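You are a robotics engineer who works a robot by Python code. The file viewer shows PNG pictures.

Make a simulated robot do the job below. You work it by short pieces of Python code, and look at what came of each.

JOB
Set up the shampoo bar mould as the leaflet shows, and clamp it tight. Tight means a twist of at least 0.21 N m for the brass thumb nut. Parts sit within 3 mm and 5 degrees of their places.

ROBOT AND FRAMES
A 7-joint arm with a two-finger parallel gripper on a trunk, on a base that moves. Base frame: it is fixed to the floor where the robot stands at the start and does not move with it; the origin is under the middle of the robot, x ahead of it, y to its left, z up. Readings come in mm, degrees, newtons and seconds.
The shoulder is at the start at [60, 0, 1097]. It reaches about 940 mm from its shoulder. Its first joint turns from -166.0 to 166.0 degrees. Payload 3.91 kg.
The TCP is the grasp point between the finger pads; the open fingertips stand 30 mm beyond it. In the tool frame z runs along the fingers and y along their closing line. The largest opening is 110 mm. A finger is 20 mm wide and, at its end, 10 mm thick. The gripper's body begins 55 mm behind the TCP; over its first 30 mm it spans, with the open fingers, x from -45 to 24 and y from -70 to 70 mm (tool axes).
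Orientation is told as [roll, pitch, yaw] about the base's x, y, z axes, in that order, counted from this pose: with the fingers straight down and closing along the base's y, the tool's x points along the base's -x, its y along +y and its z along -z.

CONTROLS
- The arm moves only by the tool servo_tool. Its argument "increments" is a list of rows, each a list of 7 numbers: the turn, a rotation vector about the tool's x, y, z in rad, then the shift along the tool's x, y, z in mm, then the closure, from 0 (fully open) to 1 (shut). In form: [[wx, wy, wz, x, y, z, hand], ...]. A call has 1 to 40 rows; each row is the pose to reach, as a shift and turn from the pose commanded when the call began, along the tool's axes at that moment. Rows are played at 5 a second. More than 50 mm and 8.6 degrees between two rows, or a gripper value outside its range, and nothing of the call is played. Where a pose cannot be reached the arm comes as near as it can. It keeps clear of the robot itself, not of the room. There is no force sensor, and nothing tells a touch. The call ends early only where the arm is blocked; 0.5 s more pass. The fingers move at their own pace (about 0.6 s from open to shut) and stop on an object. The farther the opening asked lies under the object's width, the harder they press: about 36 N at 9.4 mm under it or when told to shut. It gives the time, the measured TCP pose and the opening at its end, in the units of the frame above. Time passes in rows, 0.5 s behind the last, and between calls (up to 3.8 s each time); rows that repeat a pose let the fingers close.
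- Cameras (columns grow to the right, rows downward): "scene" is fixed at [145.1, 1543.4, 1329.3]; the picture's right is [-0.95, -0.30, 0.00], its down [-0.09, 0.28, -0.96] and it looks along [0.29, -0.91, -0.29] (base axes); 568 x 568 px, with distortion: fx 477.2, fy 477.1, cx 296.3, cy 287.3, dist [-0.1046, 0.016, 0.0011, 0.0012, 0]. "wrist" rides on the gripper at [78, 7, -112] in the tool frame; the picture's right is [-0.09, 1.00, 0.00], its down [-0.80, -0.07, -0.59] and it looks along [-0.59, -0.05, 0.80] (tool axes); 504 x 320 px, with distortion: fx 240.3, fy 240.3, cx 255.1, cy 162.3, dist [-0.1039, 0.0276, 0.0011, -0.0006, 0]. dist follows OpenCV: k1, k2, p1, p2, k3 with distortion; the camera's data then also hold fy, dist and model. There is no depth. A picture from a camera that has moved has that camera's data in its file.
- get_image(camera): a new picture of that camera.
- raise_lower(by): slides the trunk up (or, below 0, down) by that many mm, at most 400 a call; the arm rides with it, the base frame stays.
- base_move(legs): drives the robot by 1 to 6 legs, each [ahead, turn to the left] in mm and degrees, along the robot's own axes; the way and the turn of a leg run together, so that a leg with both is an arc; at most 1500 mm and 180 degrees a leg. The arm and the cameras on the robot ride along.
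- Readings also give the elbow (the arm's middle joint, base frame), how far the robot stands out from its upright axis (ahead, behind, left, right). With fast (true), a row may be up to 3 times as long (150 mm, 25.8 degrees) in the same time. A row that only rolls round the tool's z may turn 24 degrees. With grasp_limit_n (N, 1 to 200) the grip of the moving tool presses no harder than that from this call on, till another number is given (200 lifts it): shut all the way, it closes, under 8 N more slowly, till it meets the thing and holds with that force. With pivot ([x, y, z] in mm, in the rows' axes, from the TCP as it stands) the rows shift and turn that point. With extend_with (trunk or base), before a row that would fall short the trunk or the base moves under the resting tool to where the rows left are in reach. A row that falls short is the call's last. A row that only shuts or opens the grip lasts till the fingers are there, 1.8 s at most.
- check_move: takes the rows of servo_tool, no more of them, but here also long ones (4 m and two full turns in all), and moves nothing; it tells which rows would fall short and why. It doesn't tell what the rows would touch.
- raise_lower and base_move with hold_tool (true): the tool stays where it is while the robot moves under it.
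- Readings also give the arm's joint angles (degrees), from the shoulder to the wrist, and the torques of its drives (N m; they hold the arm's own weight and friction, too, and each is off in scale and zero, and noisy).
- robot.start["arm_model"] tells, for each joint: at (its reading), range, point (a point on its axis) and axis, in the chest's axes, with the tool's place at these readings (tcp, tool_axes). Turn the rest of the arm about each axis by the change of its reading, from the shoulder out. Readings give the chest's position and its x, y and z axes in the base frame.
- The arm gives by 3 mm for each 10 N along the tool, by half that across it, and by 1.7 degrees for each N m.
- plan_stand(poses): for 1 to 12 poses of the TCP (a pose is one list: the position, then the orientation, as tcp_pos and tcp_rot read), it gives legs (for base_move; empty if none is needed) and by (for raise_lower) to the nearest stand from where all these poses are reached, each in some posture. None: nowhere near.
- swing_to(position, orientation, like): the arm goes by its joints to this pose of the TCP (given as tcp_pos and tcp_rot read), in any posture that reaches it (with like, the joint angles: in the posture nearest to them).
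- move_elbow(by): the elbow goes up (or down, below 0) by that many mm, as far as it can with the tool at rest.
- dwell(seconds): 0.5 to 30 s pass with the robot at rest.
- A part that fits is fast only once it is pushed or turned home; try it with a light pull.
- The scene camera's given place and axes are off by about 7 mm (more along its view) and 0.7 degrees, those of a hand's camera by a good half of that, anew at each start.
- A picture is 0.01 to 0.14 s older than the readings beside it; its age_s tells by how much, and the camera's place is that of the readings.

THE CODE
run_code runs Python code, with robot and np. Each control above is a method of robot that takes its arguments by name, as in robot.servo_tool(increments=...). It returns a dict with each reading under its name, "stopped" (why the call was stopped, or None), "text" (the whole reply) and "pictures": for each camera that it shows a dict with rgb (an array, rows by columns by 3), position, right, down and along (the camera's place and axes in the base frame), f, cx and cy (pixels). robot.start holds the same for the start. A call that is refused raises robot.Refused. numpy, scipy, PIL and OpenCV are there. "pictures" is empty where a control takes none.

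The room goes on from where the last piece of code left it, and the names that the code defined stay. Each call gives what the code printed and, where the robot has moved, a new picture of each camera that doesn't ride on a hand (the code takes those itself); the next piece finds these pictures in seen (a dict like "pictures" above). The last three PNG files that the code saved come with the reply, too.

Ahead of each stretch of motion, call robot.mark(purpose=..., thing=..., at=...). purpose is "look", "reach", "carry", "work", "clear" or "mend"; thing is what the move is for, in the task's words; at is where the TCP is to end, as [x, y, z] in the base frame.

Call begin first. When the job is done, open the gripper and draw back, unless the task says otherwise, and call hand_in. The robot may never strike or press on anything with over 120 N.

Request:
begin()

```text
The code runs in /workdir/runs/start0.
t: 0.0
tcp_pos: [423.1, -213.4, 1080.9]
tcp_rot: [0.0, 0.0, -0.1]
grip_width: 110.0
joint angles: [24.9, 12.0, -6.2, 114.0, 1.6, 54.1, -31.9]
joint torques: [0.68, -12.17, -0.37, -7.92, -0.11, 0.1, -0.1]
elbow: [164.5, -53.3, 1461.2]
trunk travel left (down, up): [-542.0, 68.0]
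robot x, y, heading: [-1.5, -2.4, 0.1]
stands out: [481.0, 250.0, 263.0, 283.0]
chest position: [0.2, -0.4, 1099.0]
chest axes: [[1.0, 0.0, 0.0], [0.0, 1.0, 0.0], [0.0, 0.0, 1.0]]
at 0 s; pictures: scene
```

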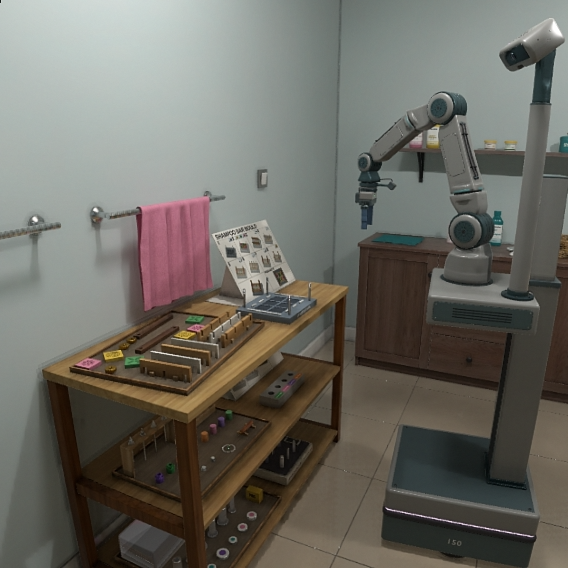

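```python
import numpy as np, cv2
from PIL import Image
print({k:(v if k!='pictures' else list(v.keys())) for k,v in robot.start.items()})
w=robot.get_image(camera='wrist')
print({k:v for k,v in w.items() if k!='pictures'})
p=w['pictures']['wrist']; print({k:v for k,v in p.items() if k!='rgb'})
Image.fromarray(p['rgb']).resize((1512,960),Image.LANCZOS).save('w0.png')
s=robot.get_image(camera='scene')['pictures']['scene']
print({k:v for k,v in s.items() if k!='rgb'})
Image.fromarray(s['rgb']).crop((30,200,360,440)).resize((1650,1200),Image.LANCZOS).save('s0.png')
```

```text
{'stopped': None, 'text': 't: 0.0\ntcp_pos: [423.1, -213.4, 1080.9]\ntcp_rot: [0.0, 0.0, -0.1]\ngrip_width: 110.0\njoint angles: [24.9, 12.0, -6.2, 114.0, 1.6, 54.1, -31.9]\njoint torques: [0.68, -12.17, -0.37, -7.92, -0.11, 0.1, -0.1]\nelbow: [164.5, -53.3, 1461.2]\ntrunk travel left (down, up): [-542.0, 68.0]\nrobot x, y, heading: [-1.5, -2.4, 0.1]\nstands out: [481.0, 250.0, 263.0, 283.0]\nchest position: [0.2, -0.4, 1099.0]\nchest axes: [[1.0, 0.0, 0.0], [0.0, 1.0, 0.0], [0.0, 0.0, 1.0]]', 't': 0.0, 'tcp_pos': [423.1, -213.4, 1080.9], 'tcp_rot': [0.0, 0.0, -0.1], 'grip_width': 110.0, 'joint angles': [24.9, 12.0, -6.2, 114.0, 1.6, 54.1, -31.9], 'joint torques': [0.68, -12.17, -0.37, -7.92, -0.11, 0.1, -0.1], 'elbow': [164.5, -53.3, 1461.2], 'trunk travel left (down, up)': [-542.0, 68.0], 'robot x, y, heading': [-1.5, -2.4, 0.1], 'stands out': [481.0, 250.0, 263.0, 283.0], 'chest position': [0.2, -0.4, 1099.0], 'chest axes': [[1.0, 0.0, 0.0], [0.0, 1.0, 0.0], [0.0, 0.0, 1.0]], 'pictures': ['scene', 'wrist'], 'arm_model': {'at': [24.94, 12.0, -6.19, 114.0, 1.58, 54.08, -31.91], 'range': [[-164.0, 164.0], [-84.0, 118.0], [-147.0, 147.0], [2.0, 147.0], [-164.0, 164.0], [-115.0, 115.0], [-172.0, 172.0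]], 'point': [[60.0, 0.0, -159.9], [60.0, 0.0, 0.1], [81.5, -10.0, 111.6], [163.2, -52.5, 364.0], [259.6, -111.3, 328.9], [423.2, -213.2, 189.2], [423.2, -213.2, 119.2]], 'axis': [[0.0, 0.0, -1.0], [0.4216, 0.9068, 0.0], [0.1885, -0.0877, 0.9782], [0.5147, 0.8571, -0.0224], [0.6874, -0.4282, -0.5866], [0.5287, 0.8488, 0.0], [0.0001, -0.0001, -1.0]], 'slides': [False, False, False, False, False, False, False], 'tcp': [423.2, -213.2, -15.8], 'tool_axes': [[-1.0, 0.0, -0.0001], [0.0, 1.0, -0.0001], [0.0001, -0.0001, -1.0]]}}
{'stopped': None, 'text': 'taken', 'taken': ''}
{'position': array([ 345.8, -205. , 1193.5]), 'right': array([8.87e-02, 9.96e-01, 7.00e-04]), 'down': array([ 0.8008, -0.0717,  0.5947]), 'along': array([ 0.5924, -0.0522, -0.804 ]), 'f': 240.3, 'cx': 255.1, 'cy': 162.3, 'fy': 240.3, 'dist': array([-0.1039,  0.0276,  0.0011, -0.0006,  0.    ]), 'model': 'radial', 'age_s': 0.023}
{'position': array([ 145.1, 1543.4, 1329.3]), 'right': array([-0.9534, -0.3016,  0.    ]), 'down': array([-0.0886,  0.28  , -0.9559]), 'along': array([ 0.2883, -0.9114, -0.2937]), 'f': 477.2, 'cx': 296.3, 'cy': 287.3, 'fy': 477.1, 'dist': array([-0.1046,  0.016 ,  0.0011,  0.0012,  0.    ]), 'model': 'radial', 'age_s': 0.016}
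at 0 s; pictures: w0.png, s0.png
```

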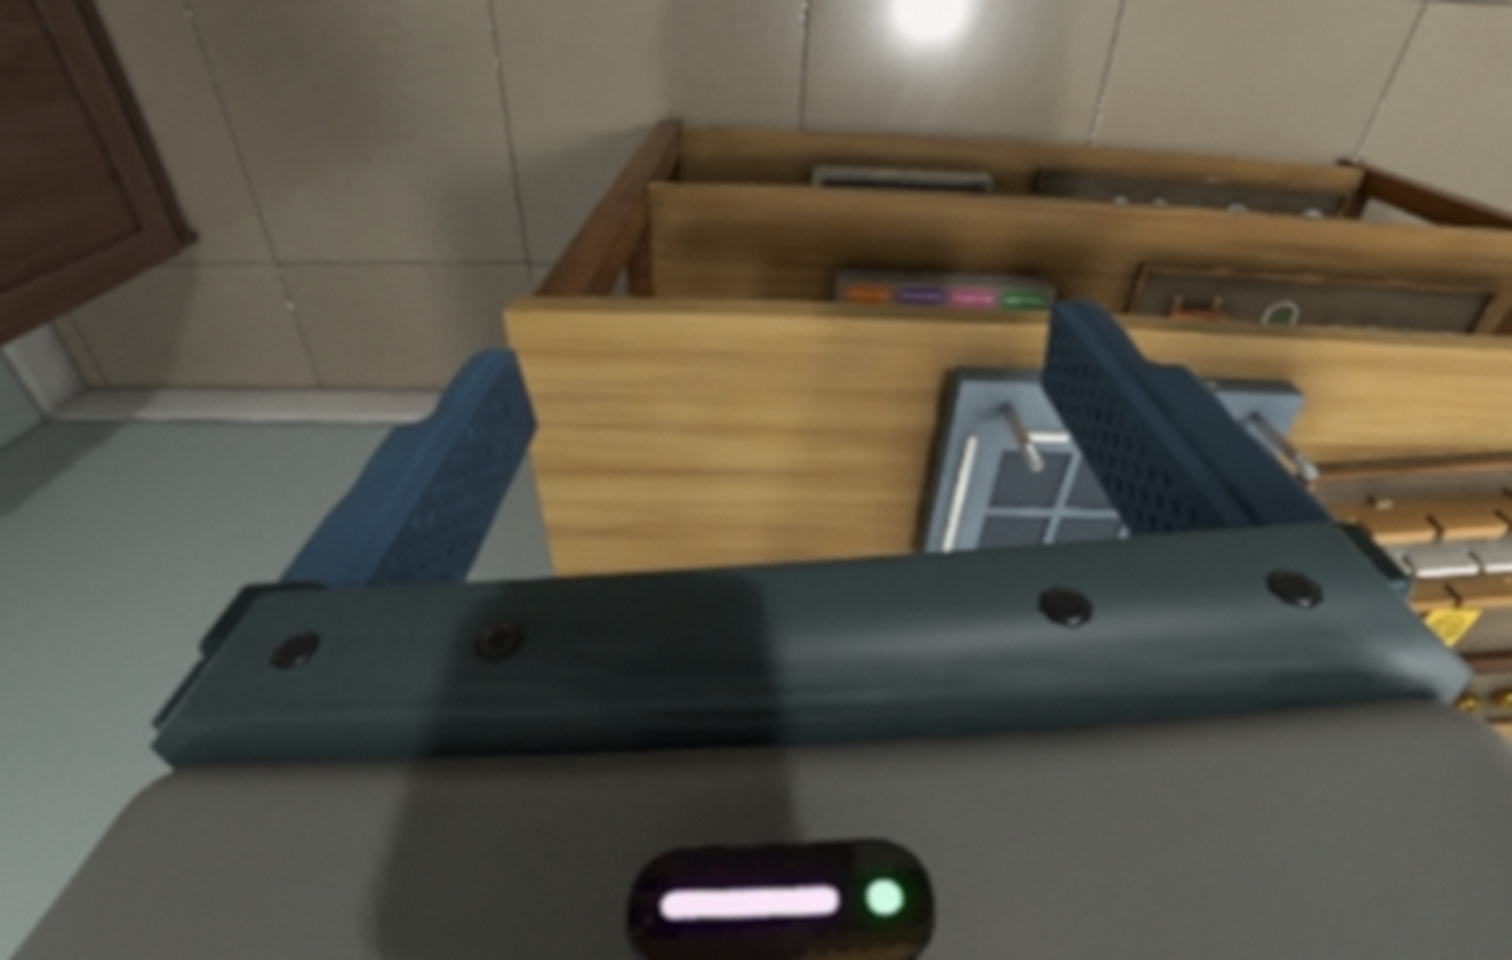

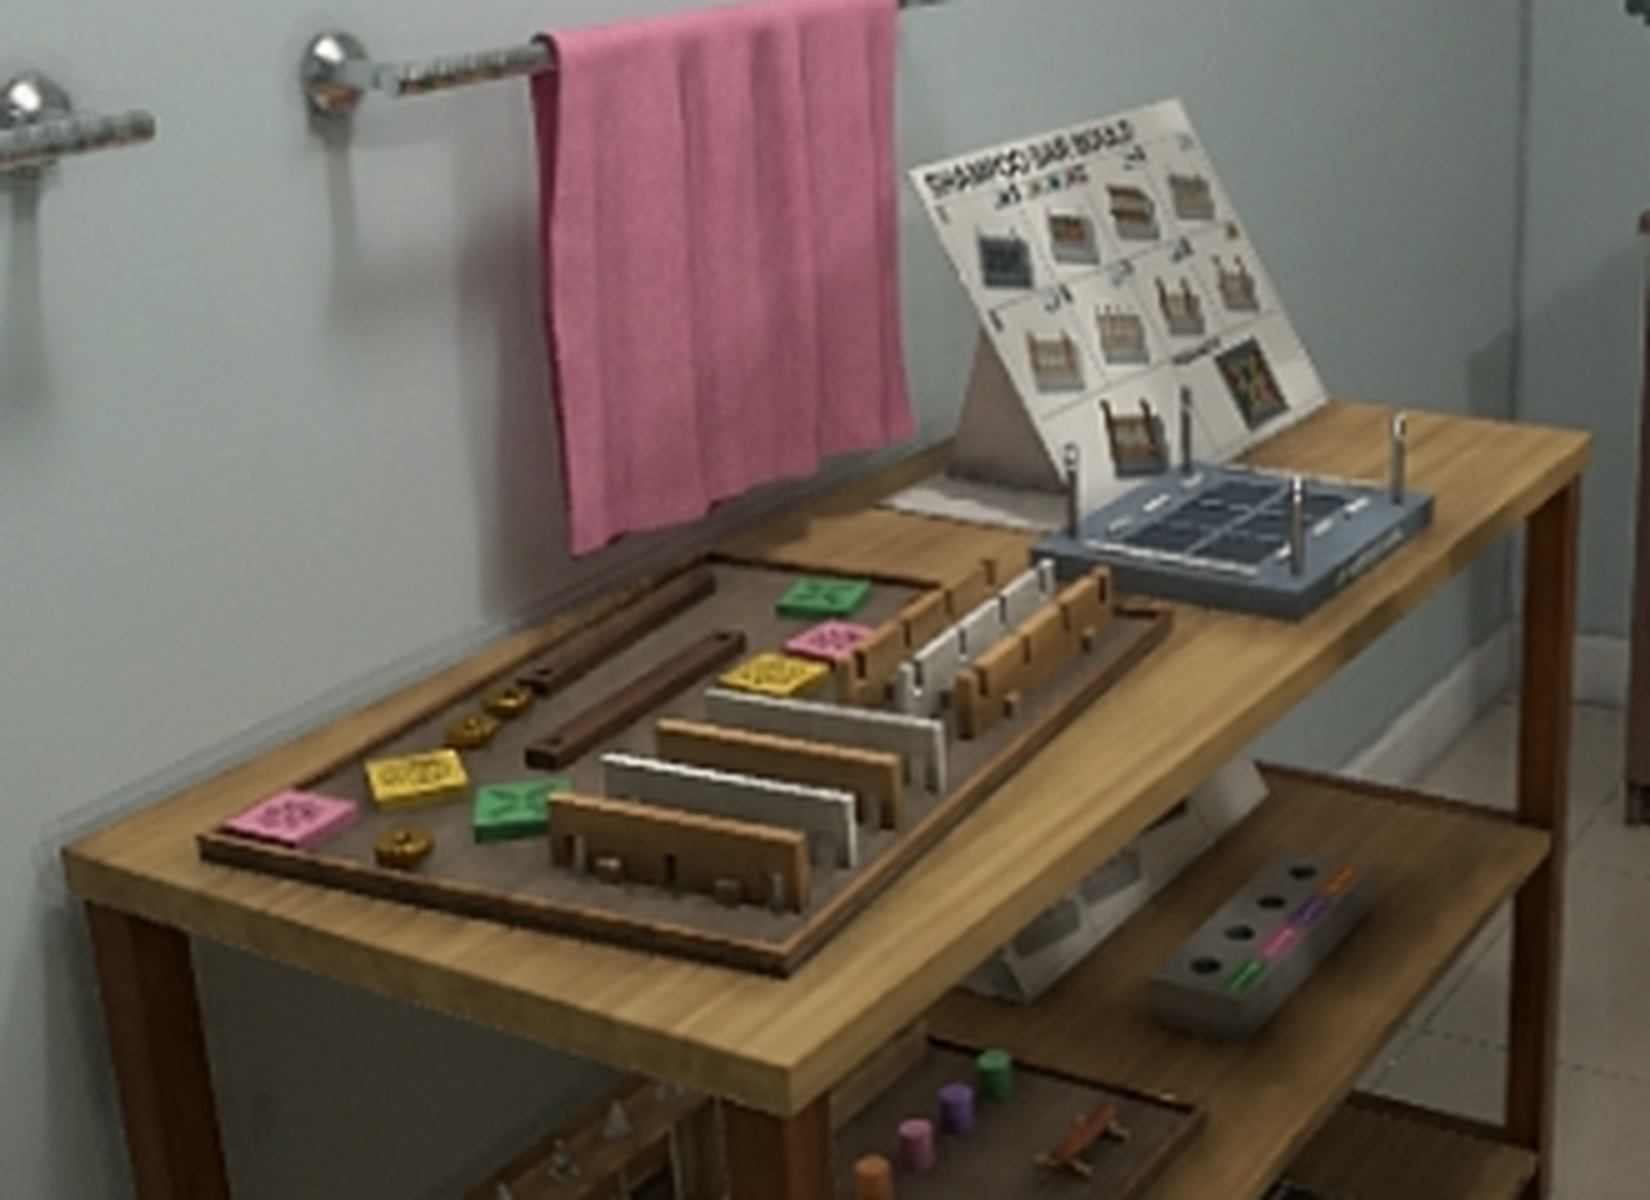

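```python
from scipy.spatial.transform import Rotation as Rot
def Kof(p): return np.array([[p['f'],0,p['cx']],[0,p['fy'],p['cy']],[0,0,1.]])
def Rc(p):
    R=np.array([p['right'],p['down'],p['along']],float).T
    u,s_,vt=np.linalg.svd(R); return u@vt
def ray(p,uv):
    n=cv2.undistortPointsIter(np.array(uv,float).reshape(-1,1,2),Kof(p),np.array(p['dist'],float),None,None,(3,100,1e-10)).reshape(-1,2)
    d=np.c_[n,np.ones(len(n))]@Rc(p).T
    return d/np.linalg.norm(d,axis=1,keepdims=True)
def onz(p,uv,z):
    d=ray(p,uv); o=np.array(p['position'],float)
    return o+d*((z-o[2])/d[:,2])[:,None]
def proj(p,X):
    X=np.array(X,float).reshape(-1,3)
    Xc=(X-np.array(p['position']))@Rc(p)
    return cv2.projectPoints(Xc,np.zeros(3),np.zeros(3),Kof(p),np.array(p['dist'],float))[0].reshape(-1,2)
def tri(obs):
    A=np.zeros((3,3));b=np.zeros(3)
    for p,uv in obs:
        d=ray(p,uv)[0];M=np.eye(3)-np.outer(d,d);A+=M;b+=M@np.array(p['position'])
    X=np.linalg.solve(A,b)
    return X,[np.round(proj(p,X)[0]-np.array(uv),1) for p,uv in obs]
np.set_printoptions(precision=2,suppress=True,linewidth=160)
S0=s;W0=p
sc=lambda x,y:(30+(x+.5)/5-.5,200+(y+.5)/5-.5)
wc=lambda x,y:((x+.5)/3-.5,(y+.5)/3-.5)
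print('corner',tri([(S0,sc(1592,435)),(W0,wc(507,312))]))
print('stud top near right',tri([(S0,sc(1400,415)),(W0,wc(1037,465))]))
print('stud top near left',tri([(S0,sc(1298,478)),(W0,wc(1312,472))]))
print('base corner',tri([(S0,sc(1435,495)),(W0,wc(957,380))]))
print('base corner',tri([(S0,sc(1303,590)),(W0,wc(1303,394))]))
Image.fromarray(s['rgb']).crop((200,210,330,330)).resize((1300,1200),Image.BICUBIC).save('s1.png')
```

```text
corner (array([ 524.25, -400.77,  727.15]), [array([0.4, 0.2]), array([0.2, 0.9])])
stud top near right (array([603.92, -62.21, 835.85]), [array([-0.5, -0.4]), array([-0.1, -1.2])])
stud top near left (array([621.94, 117.21, 840.87]), [array([-0.3, -0.3]), array([-0.1, -0.7])])
base corner (array([584.01, -96.81, 763.75]), [array([0., 0.]), array([0. , 0.1])])
base corner (array([607.4 , 148.  , 773.37]), [array([0., 0.]), array([0. , 0.1])])
at 0 s; pictures: s1.png
```

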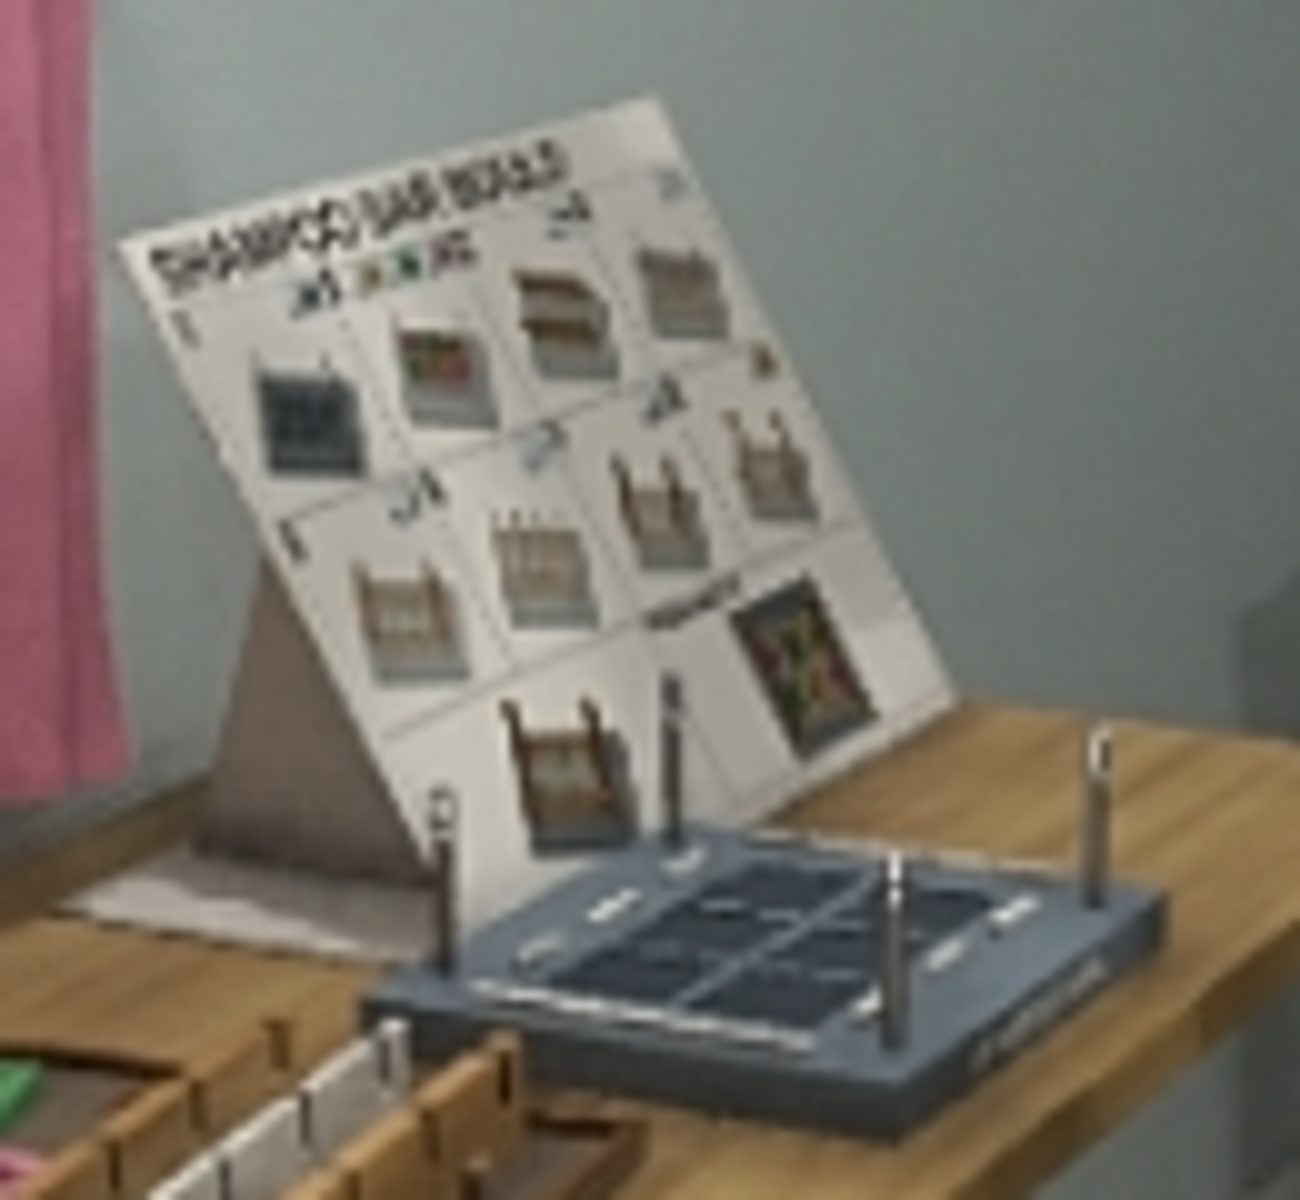

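```python
def ortho(p,z,x0,x1,y0,y1,sc_=2.0,grid=50,name=None):
    # view from above, robot at the bottom: up=+x, left=+y
    xs=np.arange(x1,x0,-1/sc_);ys=np.arange(y1,y0,-1/sc_)
    Y,X=np.meshgrid(ys,xs)
    P=np.c_[X.ravel(),Y.ravel(),np.full(X.size,z)]
    Xc=(P-np.array(p['position']))@Rc(p)
    zz=np.maximum(Xc[:,2],1e-3);a=Xc[:,0]/zz;b=Xc[:,1]/zz;r2=a*a+b*b
    k1,k2,p1,p2,k3=p['dist'];f=1+k1*r2+k2*r2*r2
    u=(a*f+2*p1*a*b+p2*(r2+2*a*a))*p['f']+p['cx'];v=(b*f+p1*(r2+2*b*b)+2*p2*a*b)*p['fy']+p['cy']
    u[(Xc[:,2]<1)|(r2>3)]=-100
    im=cv2.remap(p['rgb'],u.reshape(X.shape).astype('f4'),v.reshape(X.shape).astype('f4'),cv2.INTER_CUBIC)
    im=np.ascontiguousarray(im)
    if grid:
        for x in np.arange(np.ceil(x0/grid)*grid,x1,grid):
            r=int(round((x1-x)*sc_));cv2.line(im,(0,r),(12,r),(0,255,255),1);cv2.putText(im,str(int(x)),(14,r+5),0,.45,(0,255,255),1)
            for y in np.arange(np.ceil(y0/grid)*grid,y1,grid):
                c=int(round((y1-y)*sc_));cv2.drawMarker(im,(c,r),(0,255,255),0,5,1)
        for y in np.arange(np.ceil(y0/grid)*grid,y1,grid):
            c=int(round((y1-y)*sc_));cv2.putText(im,str(int(y)),(c-12,14),0,.45,(0,255,255),1)
    if name: Image.fromarray(im).save(name)
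    return im
ortho(S0,748,500,1100,-450,850,1.3,50,'o.png')
for n,q in dict(bl=(1085,510),br=(1330,400),tl=(908,170),tr=(1177,97)).items(): print(n,onz(S0,sc(*q),745),ray(S0,sc(*q)))
```

```text
bl [[843.09 -36.25 745.  ]] [[ 0.38 -0.87 -0.32]]
br [[ 756.43 -378.91  745.  ]] [[ 0.29 -0.92 -0.28]]
tl [[ 1623.62 -1257.2    745.  ]] [[ 0.46 -0.87 -0.18]]
tr [[ 1504.18 -1937.58   745.  ]] [[ 0.36 -0.92 -0.15]]
at 0 s; pictures: o.png
```

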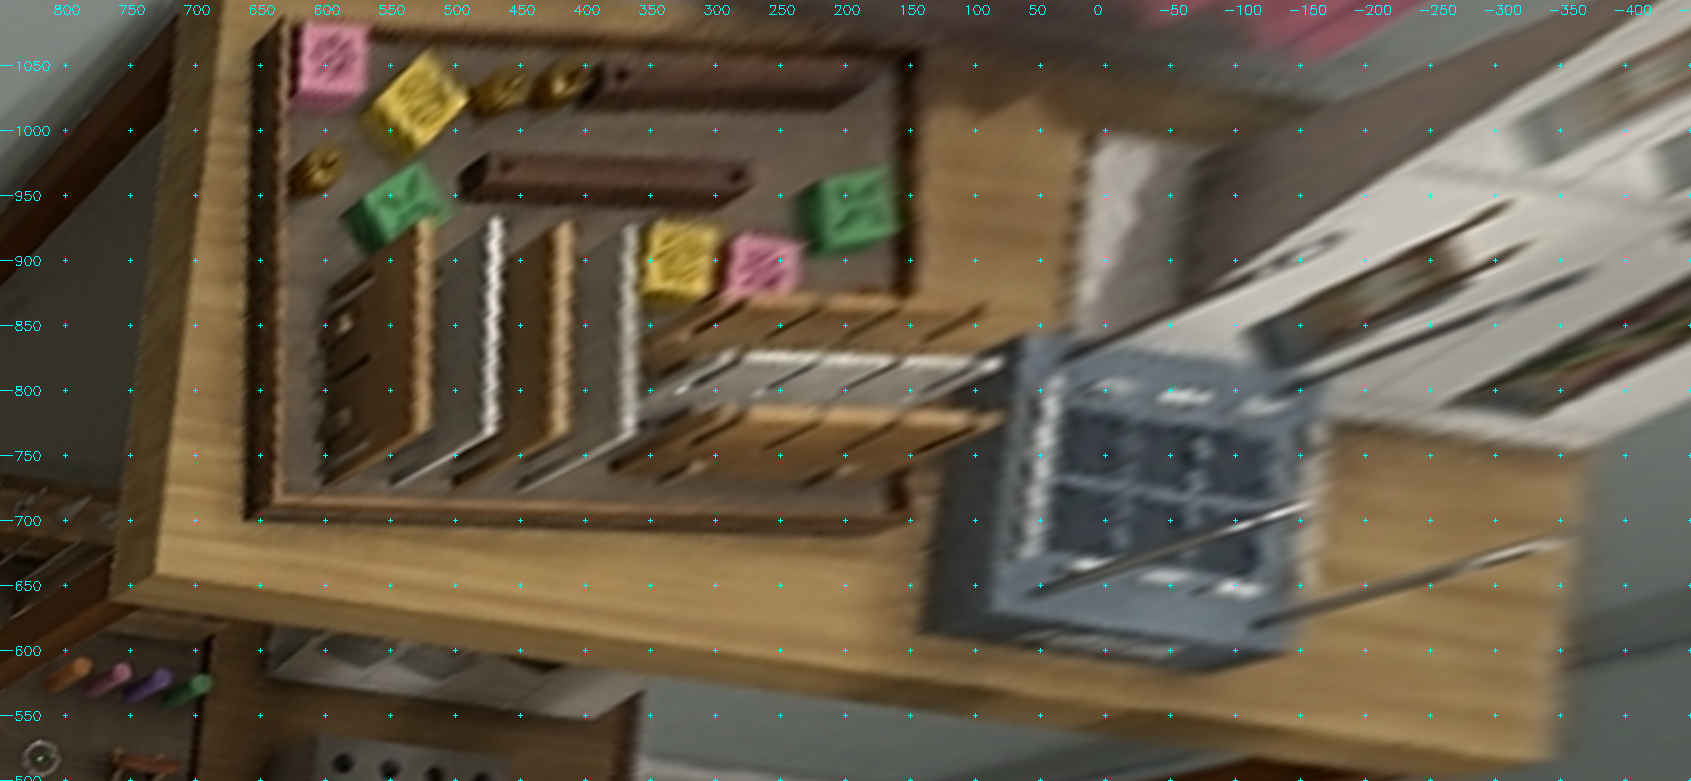

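```python
from scipy.optimize import least_squares
s1=lambda x,y:(200+(x+.5)/10-.5,210+(y+.5)/10-.5)
for zt in (735,745):
    def model(v):
        x,y,a,t,Wd,H=v
        BR=np.array([x,y,zt]);u=np.array([np.sin(a),np.cos(a),0]);n=np.array([np.cos(a),-np.sin(a),0])
        up=n*np.cos(t)+np.array([0,0,1])*np.sin(t)
        return BR,BR+u*Wd,BR+up*H,BR+u*Wd+up*H
    def linedist(P,Q,q):
        a,b=proj(S0,[P,Q]);d=(b-a)/np.linalg.norm(b-a);e=np.array(q)-a;return d[0]*e[1]-d[1]*e[0]
    def res(v):
        BR,BL,TR,TL=model(v)
        r=list(proj(S0,BR)[0]-s1(962,700))+list(proj(S0,TR)[0]-s1(655,92))+list(proj(S0,TL)[0]-s1(118,243))
        r+=[linedist(BL,TL,s1(430,860)),linedist(BR,BL,s1(770,820))]
        return r
    o=least_squares(res,[756,-379,.12,1,400,300]);print(o.x,np.degrees(o.x[2:4]),o.fun,np.array(model(o.x)))
R0=np.diag([-1.,1,-1])
def Rof(rpy): return Rot.from_euler('xyz',rpy,degrees=True).as_matrix()@R0
def rpyof(R): return Rot.from_matrix(R@R0.T).as_euler('xyz',degrees=True)
print(Rof([0,0,-.1]))
print(robot.plan_stand(poses=[[1050,600,760,0,0,0],[1040,200,760,0,0,0],[620,-60,800,0,0,0],[800,-80,800,0,0,0]])['text'])
```

```text
[ 764.33 -408.24    0.14    1.05  409.61  306.19] [ 7.91 60.16] [ 0.15  0.31 -0.06 -0.28  0.04  0.24 -0.03 -0.32] [[ 764.33 -408.24  735.  ]
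 [ 820.67   -2.52  735.  ]
 [ 915.25 -429.2  1000.59]
 [ 971.59  -23.48 1000.59]]
[ 753.91 -375.4     0.14    1.05  402.72  301.04] [ 7.91 60.16] [ 0.15  0.31 -0.06 -0.28  0.04  0.24 -0.03 -0.32] [[ 753.91 -375.4   745.  ]
 [ 809.3    23.49  745.  ]
 [ 902.29 -396.   1006.12]
 [ 957.68    2.89 1006.12]]
[[-1.  0.  0.]
 [ 0.  1.  0.]
 [ 0.  0. -1.]]
legs: None
by: None
at 0 s; pictures: scene
```

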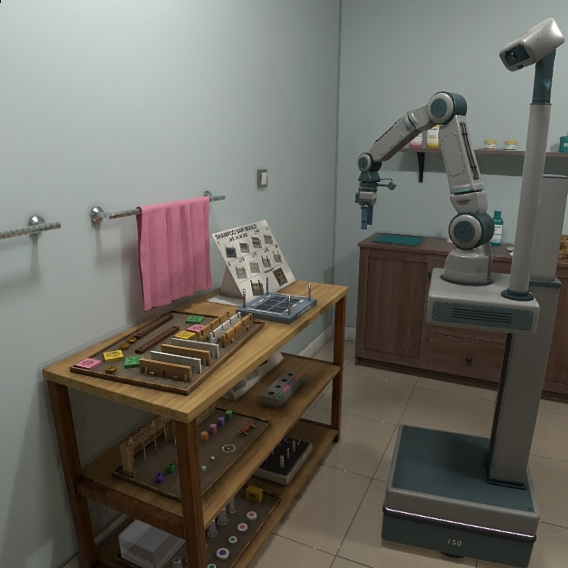

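```python
from scipy.spatial.transform import Slerp
class St: pass
C=St(); C.p=np.array(robot.start['tcp_pos'],float); C.R=Rof(robot.start['tcp_rot']); C.g=0.0; C.last=robot.start
CAMP=np.array([78,7,-112.])
def plan(wps,v=45.,w=7.5,blend=40.,ease=True,p0=None,R0_=None,g0=None):
    """wps: list of (pos,R,grip[,speed]); returns list of (pos,R,grip) rows with rounded corners"""
    P=[C.p if p0 is None else p0];Rs=[C.R if R0_ is None else R0_];G=[C.g if g0 is None else g0];V=[]
    for q in wps:
        P.append(np.array(q[0],float) if q[0] is not None else P[-1]);Rs.append(q[1] if q[1] is not None else Rs[-1]);G.append(q[2] if len(q)>2 and q[2] is not None else G[-1]);V.append(q[3] if len(q)>3 else v)
    # duration of each leg in rows
    T=[max(np.linalg.norm(P[i+1]-P[i])/V[i],np.degrees(Rot.from_matrix(Rs[i].T@Rs[i+1]).magnitude())/w,0.3) for i in range(len(V))]
    tt=np.r_[0,np.cumsum(T)]
    sl=Slerp(tt,Rot.from_matrix(np.array(Rs)));P=np.array(P)
    win=blend/40.*1.5 if ease else 1e-6
    n=int(np.ceil(tt[-1]+win));rows=[]
    for k in range(1,n+1):
        t=k*(tt[-1]+win)/n
        ts=np.clip(np.linspace(t-win,t,15),0,tt[-1])
        pos=np.array([np.interp(ts,tt,P[:,j]).mean() for j in range(3)])
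        R=sl(ts).mean().as_matrix()
        rows.append((pos,R,float(np.interp(ts,tt,G).mean())))
    rows[-1]=(P[-1],Rs[-1],G[-1])
    return rows
def incs(rows):
    return [list(map(float,np.r_[Rot.from_matrix(C.R.T@R).as_rotvec(),C.R.T@(p_-C.p),np.clip(g,0,1)])) for p_,R,g in rows]
def show(r):
    print('t',r['t'],'tcp',r['tcp_pos'],r['tcp_rot'],'w',r['grip_width'],'| err',np.array(r['tcp_pos'])-C.p,np.degrees(Rot.from_matrix(Rof(r['tcp_rot'])@C.R.T).as_rotvec()),'stopped',r['stopped'])
    print('  q',r['joint angles'],'tq',r['joint torques'],'chest',r['chest position'])
def play(rows,**kw):
    while rows:
        part,rows=rows[:40],rows[40:]
        r=robot.servo_tool(increments=incs(part),**kw);C.last=r
        C.p,C.R,C.g=part[-1]
        show(r)
        if r['stopped'] or 'short' in r['text']:
            print(r['text']);break
    return r
def chk(rows):
    r=robot.check_move(increments=incs(rows[:40]));print(r['text']);return r
def go(wps,kw={},**k): return play(plan(wps,**k),**kw)
PICS={}
def snap(name=None,k=3,flip=True,n=1):
    q=robot.get_image(camera='wrist')['pictures']['wrist']
    if n>1:
        q=dict(q);q['rgb']=np.round(np.mean([q['rgb']]+[robot.get_image(camera='wrist')['pictures']['wrist']['rgb'] for _ in range(n-1)],0)).astype('u1')
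    q['tcp']=np.array(C.last['tcp_pos']);q['R']=Rof(C.last['tcp_rot']);q['w']=C.last['grip_width']
    if name:
        PICS[name]=q
        im=Image.fromarray(q['rgb']).resize((504*k,320*k),Image.BICUBIC)
        (im.rotate(180) if flip else im).save(name+'.png')
    return q
a=np.radians(7.9);t=np.radians(60.2)
Lu=np.array([-np.sin(a),-np.cos(a),0]);Lh=np.array([np.cos(a),-np.sin(a),0]);Lv=Lh*np.cos(t)+np.array([0,0,1])*np.sin(t);Ln=np.cross(Lu,Lv)
LO=np.array([815,10,740.])
print(Ln)
Rcam=np.array([[-0.0887,0.996,0.0],[-0.8008,-0.0717,-0.5947],[-0.5924,-0.0522,0.804]]).T
Rcam=C.R.T@Rc(W0);CAMP=C.R.T@(W0['position']-C.p);print(Rcam,CAMP)
Rl=Rof([0,-24,-7.9])
def lookpose(u,v,d):
    cam=LO+Lu*u+Lv*(v+0.47*d)+Ln*d
    return cam-Rl@CAMP
for v in (240,150,50): print(lookpose(203,v,215))
rows=plan([(lookpose(203,235,225),Rl,0)]);print(len(rows));chk(rows)
```

```text
[-0.86  0.12  0.5 ]
[[-0.09 -0.8  -0.59]
 [ 1.   -0.07 -0.05]
 [-0.   -0.59  0.8 ]] [  77.31    8.27 -112.6 ]
[ 884.37 -212.92 1071.38]
[ 840.07 -206.77  993.28]
[ 790.84 -199.94  906.51]
12
would fall short: row 10, 11, 12 (row 10: the arm is stretched; short by 6.0 mm and 0.0 degrees; no clear posture reaches the last pose from here; it does with the base 200.0 mm ahead and 0.0 to the left; with extend_with the robot looks for a place from which the rows are in reach)
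at 0 s; pictures: scene
```

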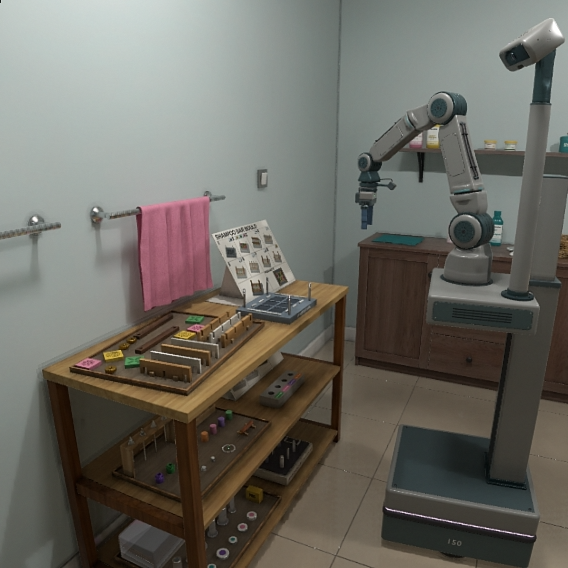

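```python
Image.fromarray(S0['rgb']).crop((330,230,568,568)).resize((952,1352),Image.BICUBIC).save('s2.png')
for z in (150,200,250,300): print(z,onz(S0,[(401,426),(385,487),(540,515),(527,443)],z).round(0).tolist())
AM=robot.start['arm_model']
def fk(q):
    T=np.eye(4);pts=[]
    for i in range(7):
        ax=np.array(AM['axis'][i]);pt=np.array(AM['point'][i]);M=np.eye(4)
        pts.append(T[:3,:3]@pt+T[:3,3])
        M[:3,:3]=Rot.from_rotvec(ax/np.linalg.norm(ax)*np.radians(q[i]-AM['at'][i])).as_matrix();M[:3,3]=pt-M[:3,:3]@pt
        T=T@M
    return T[:3,:3]@np.array(AM['tcp'])+T[:3,3],T[:3,:3]@np.array(AM['tool_axes']).T,np.array(pts)
print(fk([0,0,0,0,0,0,0]))
print(fk([0,90,0,2,0,90,0]))
```

```text
150 [[249.0, -294.0, 150.0], [262.0, 117.0, 150.0], [-263.0, 120.0, 150.0], [-273.0, -309.0, 150.0]]
200 [[244.0, -216.0, 200.0], [257.0, 178.0, 200.0], [-246.0, 181.0, 200.0], [-255.0, -230.0, 200.0]]
250 [[240.0, -138.0, 250.0], [252.0, 238.0, 250.0], [-229.0, 241.0, 250.0], [-237.0, -152.0, 250.0]]
300 [[235.0, -60.0, 300.0], [247.0, 299.0, 300.0], [-211.0, 301.0, 300.0], [-220.0, -73.0, 300.0]]
(array([ 59.95,  -0.03, 935.18]), array([[ 1., -0., -0.],
       [ 0.,  1., -0.],
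       [ 0.,  0.,  1.]]), array([[  60.  ,    0.  , -159.9 ],
       [  60.  ,    0.  ,    0.1 ],
       [  60.01,   -0.  ,  114.09],
       [  97.75,   -0.03,  380.11],
       [  59.91,   -0.03,  492.14],
       [  59.97,   -0.03,  730.18],
       [  59.96,   -0.03,  800.18]]))
(array([ 784.04,    0.08, -216.98]), array([[-1.  , -0.  , -0.03],
       [-0.  ,  1.  ,  0.  ],
       [ 0.03,  0.  , -1.  ]]), array([[  60.  ,    0.  , -159.9 ],
       [  60.  ,    0.  ,    0.1 ],
       [ 173.99,    0.01,    0.09],
       [ 440.01,    0.  ,  -37.65],
       [ 553.29,    0.02,   -3.75],
       [ 791.19,    0.03,  -12.11],
       [ 788.75,    0.05,  -82.07]]))
at 0 s; pictures: s2.png
```

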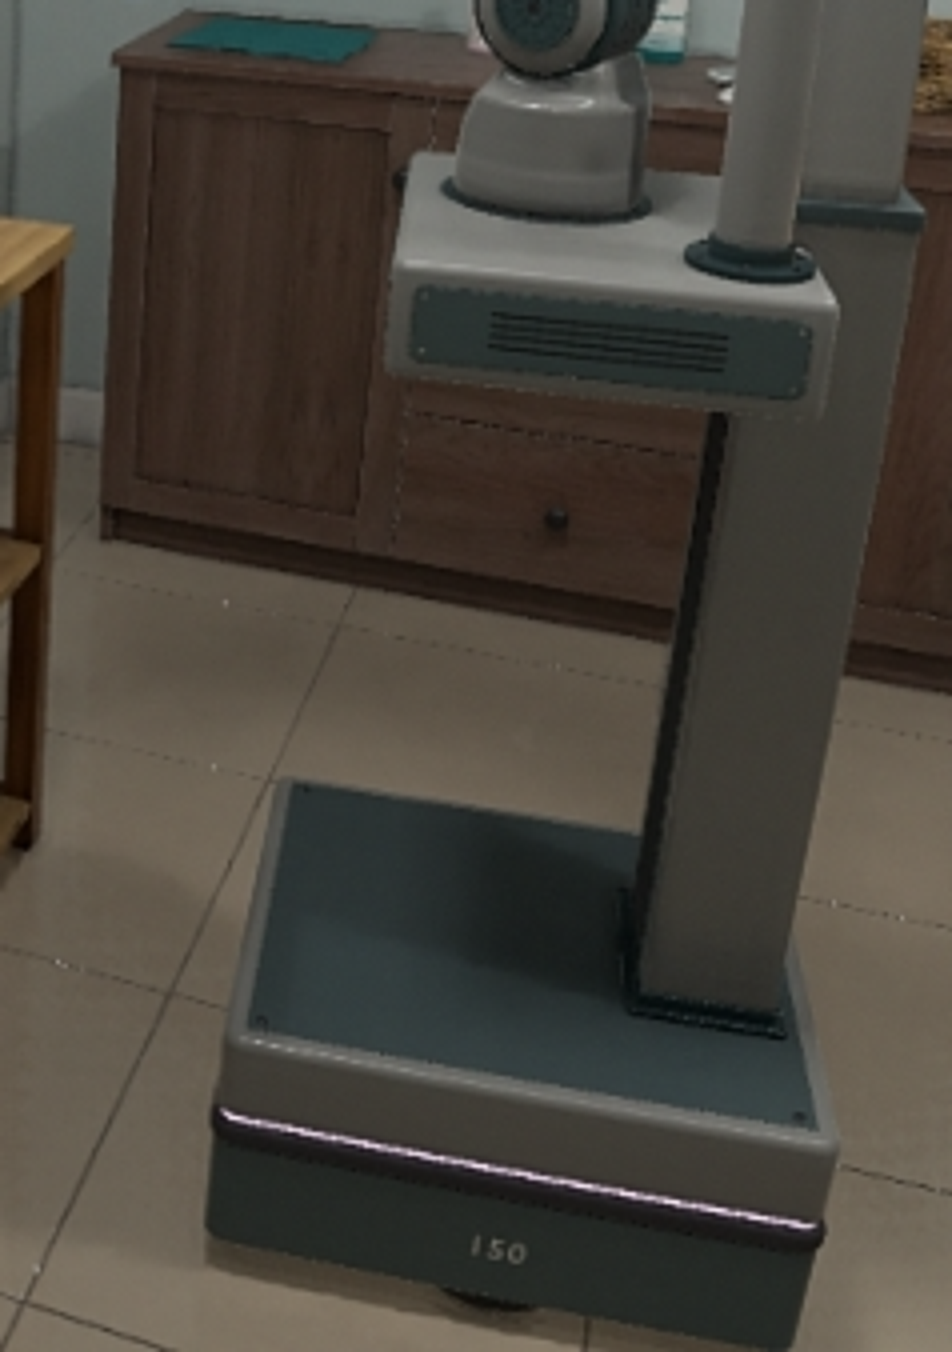

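```python
for z in (735,745):
    print(onz(W0,[wc(507,310),wc(1000,322),wc(1505,345)],z))
    print(onz(S0,[sc(1592,435),sc(790,1068),sc(62,850)],z))
print(onz(S0,[(357,365),(500,392)],0))
print(tri([(S0,(339.5,441)),(W0,wc(675,125))]))
```

```text
[[ 517.9  -396.97  735.  ]
 [ 556.79  -62.43  735.  ]
 [ 599.42  328.79  735.  ]]
[[ 521.38 -377.14  735.  ]
 [ 669.8   713.28  735.  ]
 [1168.36  653.52  735.  ]]
[[ 514.15 -392.78  745.  ]
 [ 552.19  -65.54  745.  ]
 [ 593.89  317.15  745.  ]]
[[ 515.05 -344.82  745.  ]
 [ 660.97  727.24  745.  ]
 [1151.14  668.5   745.  ]]
[[  594.59 -1127.88     0.  ]
 [ -241.42 -1021.23     0.  ]]
(array([ 530.59, -364.17,  -31.85]), [array([0.5, 0.1]), array([0.1, 0.5])])
at 0 s; pictures: none, as the robot has not moved
```

```python
def lookpose2(u,v,dist,pitch,yaw=-7.9,off=22):
    R=Rof([0,-pitch,yaw]);dcam=np.array([0,-np.sin(np.radians(off)),np.cos(np.radians(off))])
    d=R@Rcam@dcam
    cam=LO+Lu*u+Lv*v-d*dist
    return cam-R@CAMP,R
def clearance(p_,R): return min((p_+R@np.array([x,y,30])-LO)@Ln for x in(-10,10) for y in(-65,65))
for v,pit in ((225,36),(140,30),(50,24)):
    p_,R=lookpose2(203,v,235,pit);print(p_,clearance(p_,R),np.linalg.norm(p_+R@[0,0,-205]-[60,0,1097]))
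p_,R=lookpose2(203,225,235,36)
rows=plan([(p_,R,0)]);r=chk(rows)
```

```text
[ 845.5  -202.52 1039.23] 65.68657019124741 700.0076142833873
[ 814.71 -198.24  970.38] 58.94889426429188 680.5505957984545
[ 781.9  -193.69  895.99] 51.56536191592745 664.9184866939647
every row is in reach
at 0 s; pictures: scene
```

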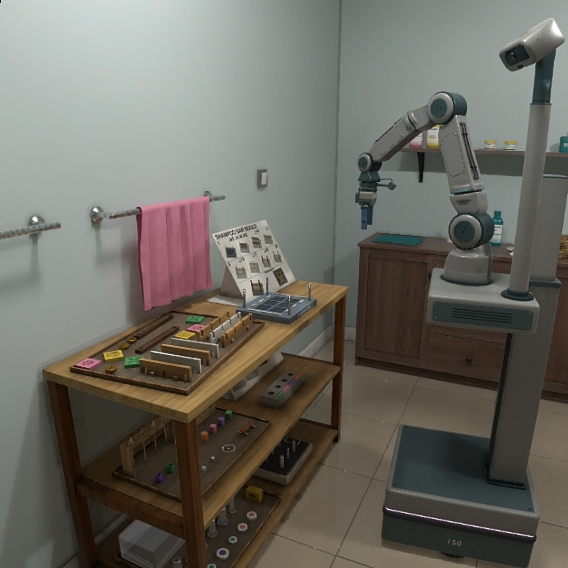

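```python
robot.mark(purpose='look',thing='leaflet',at=p_.tolist())
play(rows)
q=snap('L1',n=4)
def rect(q,O,U,V,u0,u1,v0,v1,k=4,name=None):
    us=np.arange(u0,u1,1/k);vs=np.arange(v1,v0,-1/k);A,B=np.meshgrid(us,vs)
    P=O+A.reshape(-1,1)*U+B.reshape(-1,1)*V
    Xc=(P-np.array(q['position']))@Rc(q)
    zz=np.maximum(Xc[:,2],1e-3);a=Xc[:,0]/zz;b=Xc[:,1]/zz;r2=a*a+b*b
    k1,k2,p1,p2,k3=q['dist'];f=1+k1*r2+k2*r2*r2
    u=(a*f+2*p1*a*b+p2*(r2+2*a*a))*q['f']+q['cx'];v=(b*f+p1*(r2+2*b*b)+2*p2*a*b)*q['fy']+q['cy']
    u[(Xc[:,2]<1)|(r2>3)]=-100
    im=cv2.remap(q['rgb'],u.reshape(A.shape).astype('f4'),v.reshape(A.shape).astype('f4'),cv2.INTER_LANCZOS4)
    if name: Image.fromarray(im).save(name)
    return im
rect(q,LO,Lu,Lv,-20,430,110,330,4,'L1r.png')
```

```text
t 2.7 tcp [847.2, -201.3, 1038.1] [0.1, -35.8, -7.7] w 110.0 | err [ 1.7   1.22 -1.13] [0.11 0.19 0.26] stopped None
  q [14.4, 59.3, -2.8, 45.8, 10.5, 39.7, -13.4] tq [0.48, -26.82, 0.07, -9.53, 0.18, -0.66, -0.12] chest [0.3, -0.4, 1099.0]
at 3 s; pictures: scene, L1.png, L1r.png
```

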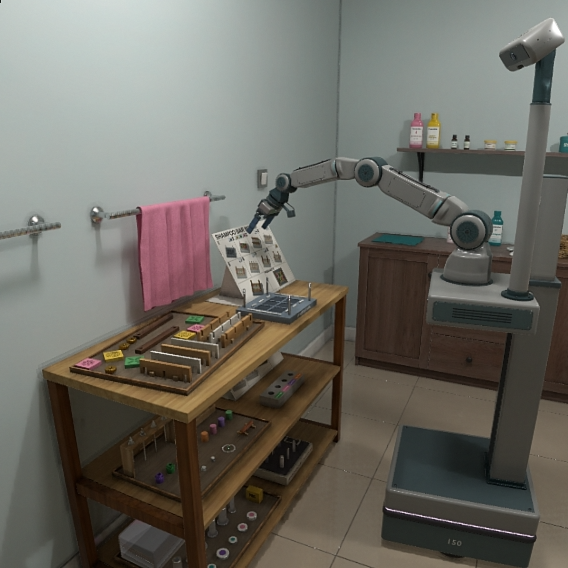

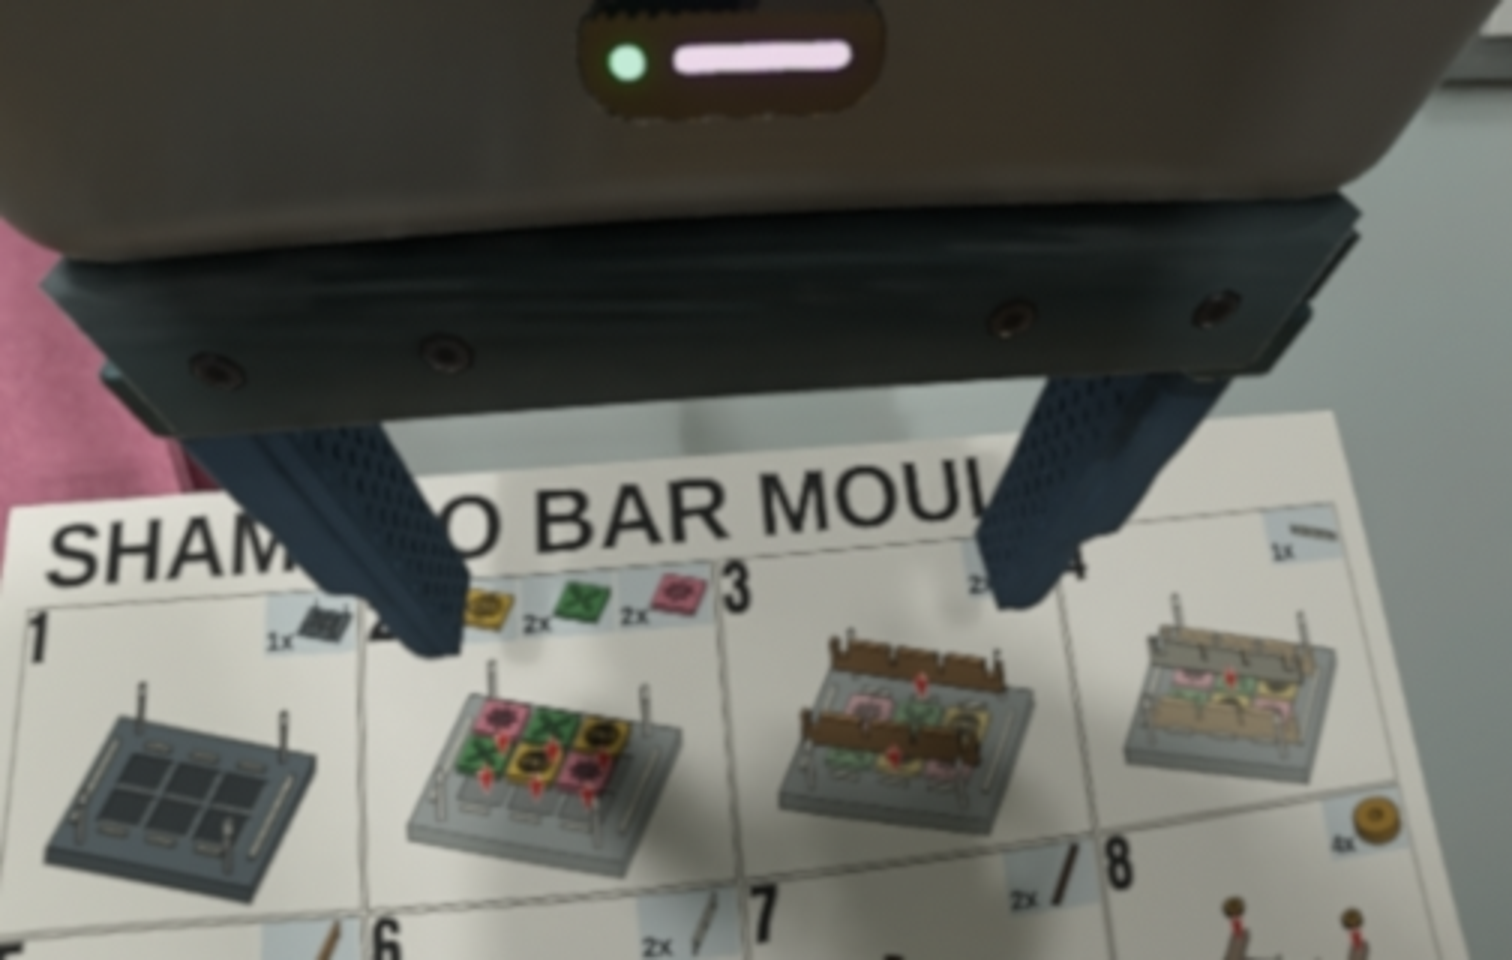

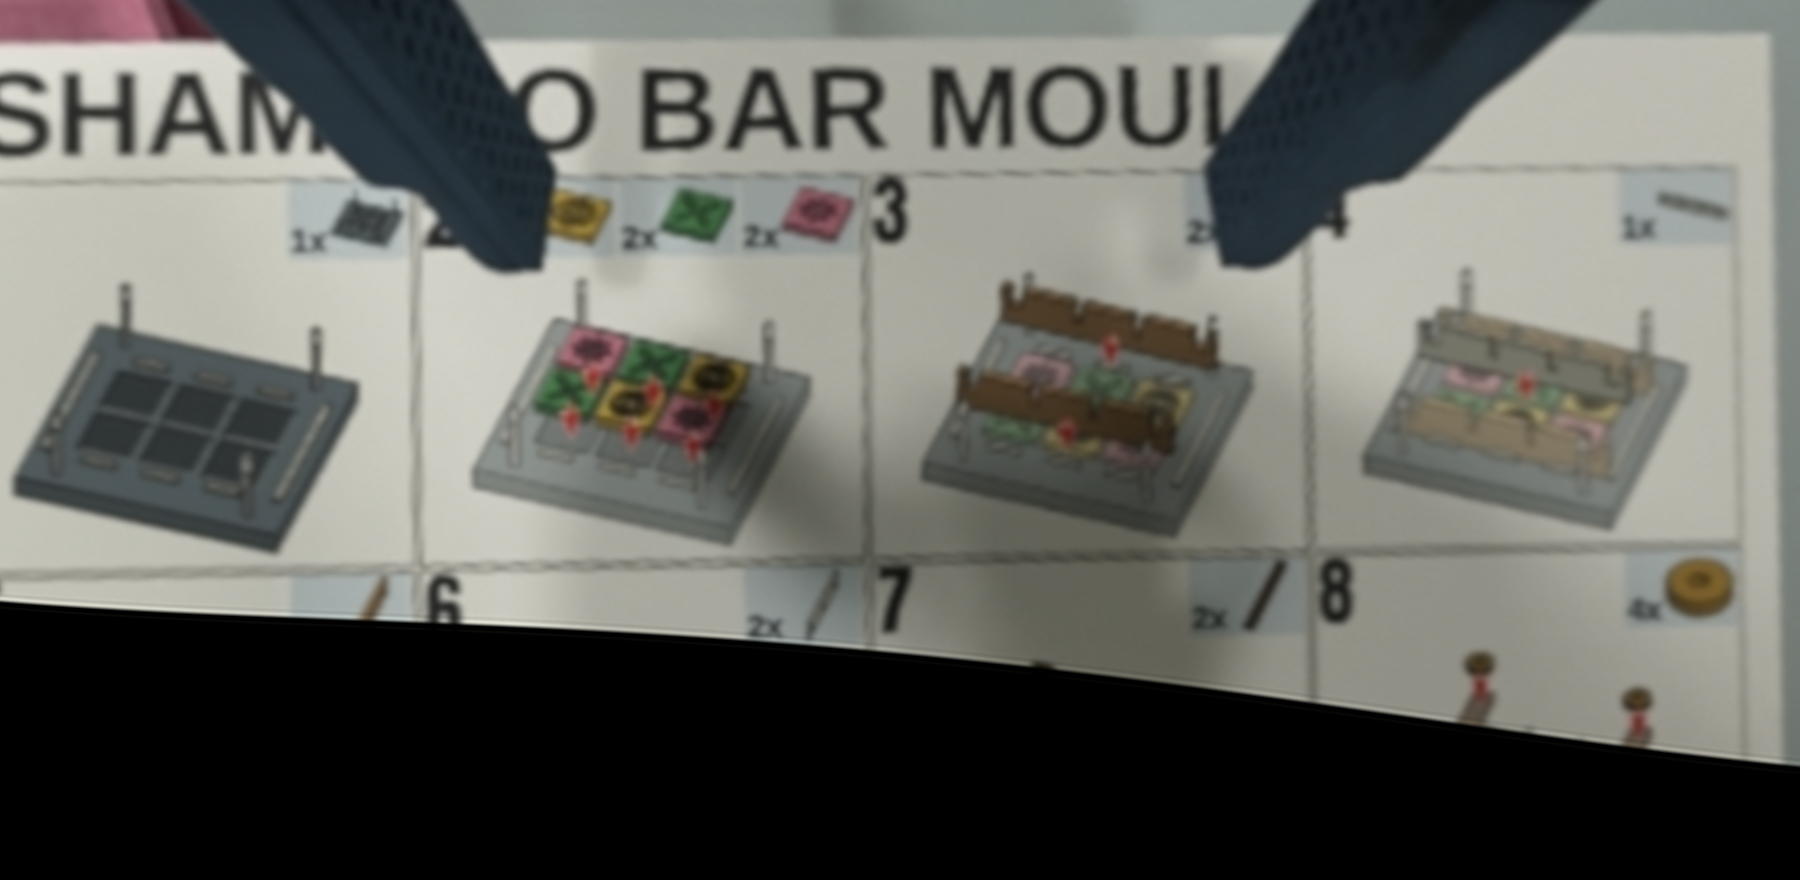

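```python
wf=lambda x,y,k=3:(503-((x+.5)/k-.5),319-((y+.5)/k-.5))
TL,e=tri([(S0,s1(118,243)),(PICS['L1'],wf(10,508))]);print(TL,e,(TL-LO)@Ln,(TL-LO)@Lu,(TL-LO)@Lv)
TR,e=tri([(S0,s1(655,92)),(PICS['L1'],wf(1334,410))]);print(TR,e,(TR-LO)@Ln,(TR-LO)@Lu,(TR-LO)@Lv)
X,e=tri([(S0,s1(795,345)),(PICS['L1'],wf(1402,783))]);print(X,e,(X-LO)@Ln)
X,e=tri([(S0,s1(763,358)),(PICS['L1'],wf(1377,818))]);print(X,e,(X-LO)@Ln)
```

```text
[ 954.53   12.55 1015.64] [array([-0.5, -1.8]), array([-0.5, -7.3])] 17.36101316048256 -21.700448239572417 307.69511746581054
[ 922.12 -442.53 1006.66] [array([-0.4, -2.1]), array([ 0.2, -8.5])] -13.527773523754291 433.5092800666286 315.03776013272056
[ 861.18 -443.1   887.08] [array([-1.3, -0.5]), array([-5.9, -4.7])] -20.640099356859956
[ 862.93 -425.38  882.19] [array([0.2, 0.1]), array([0.9, 0.7])] -22.459505275460977
at 3 s; pictures: none, as the robot has not moved
```

```python
p_,R=lookpose2(200,135,238,31)
robot.mark(purpose='look',thing='leaflet',at=p_.tolist())
go([(p_,R,0)])
q=snap('L2',n=4)
rect(q,LO,Lu,Lv,-40,430,50,260,4,'L2r.png');
```

```text
t 4.0 tcp [811.3, -194.6, 967.2] [0.1, -31.0, -7.8] w 110.0 | err [ 2.63 -0.29 -0.21] [ 0.08 -0.01  0.15] stopped None
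  q [14.5, 57.7, -2.2, 59.3, 10.5, 32.7, -14.7] tq [-0.09, -24.9, -0.32, -9.29, 0.0, -0.44, -0.02] chest [0.5, -0.4, 1099.0]
at 4 s; pictures: scene, L2.png, L2r.png
```

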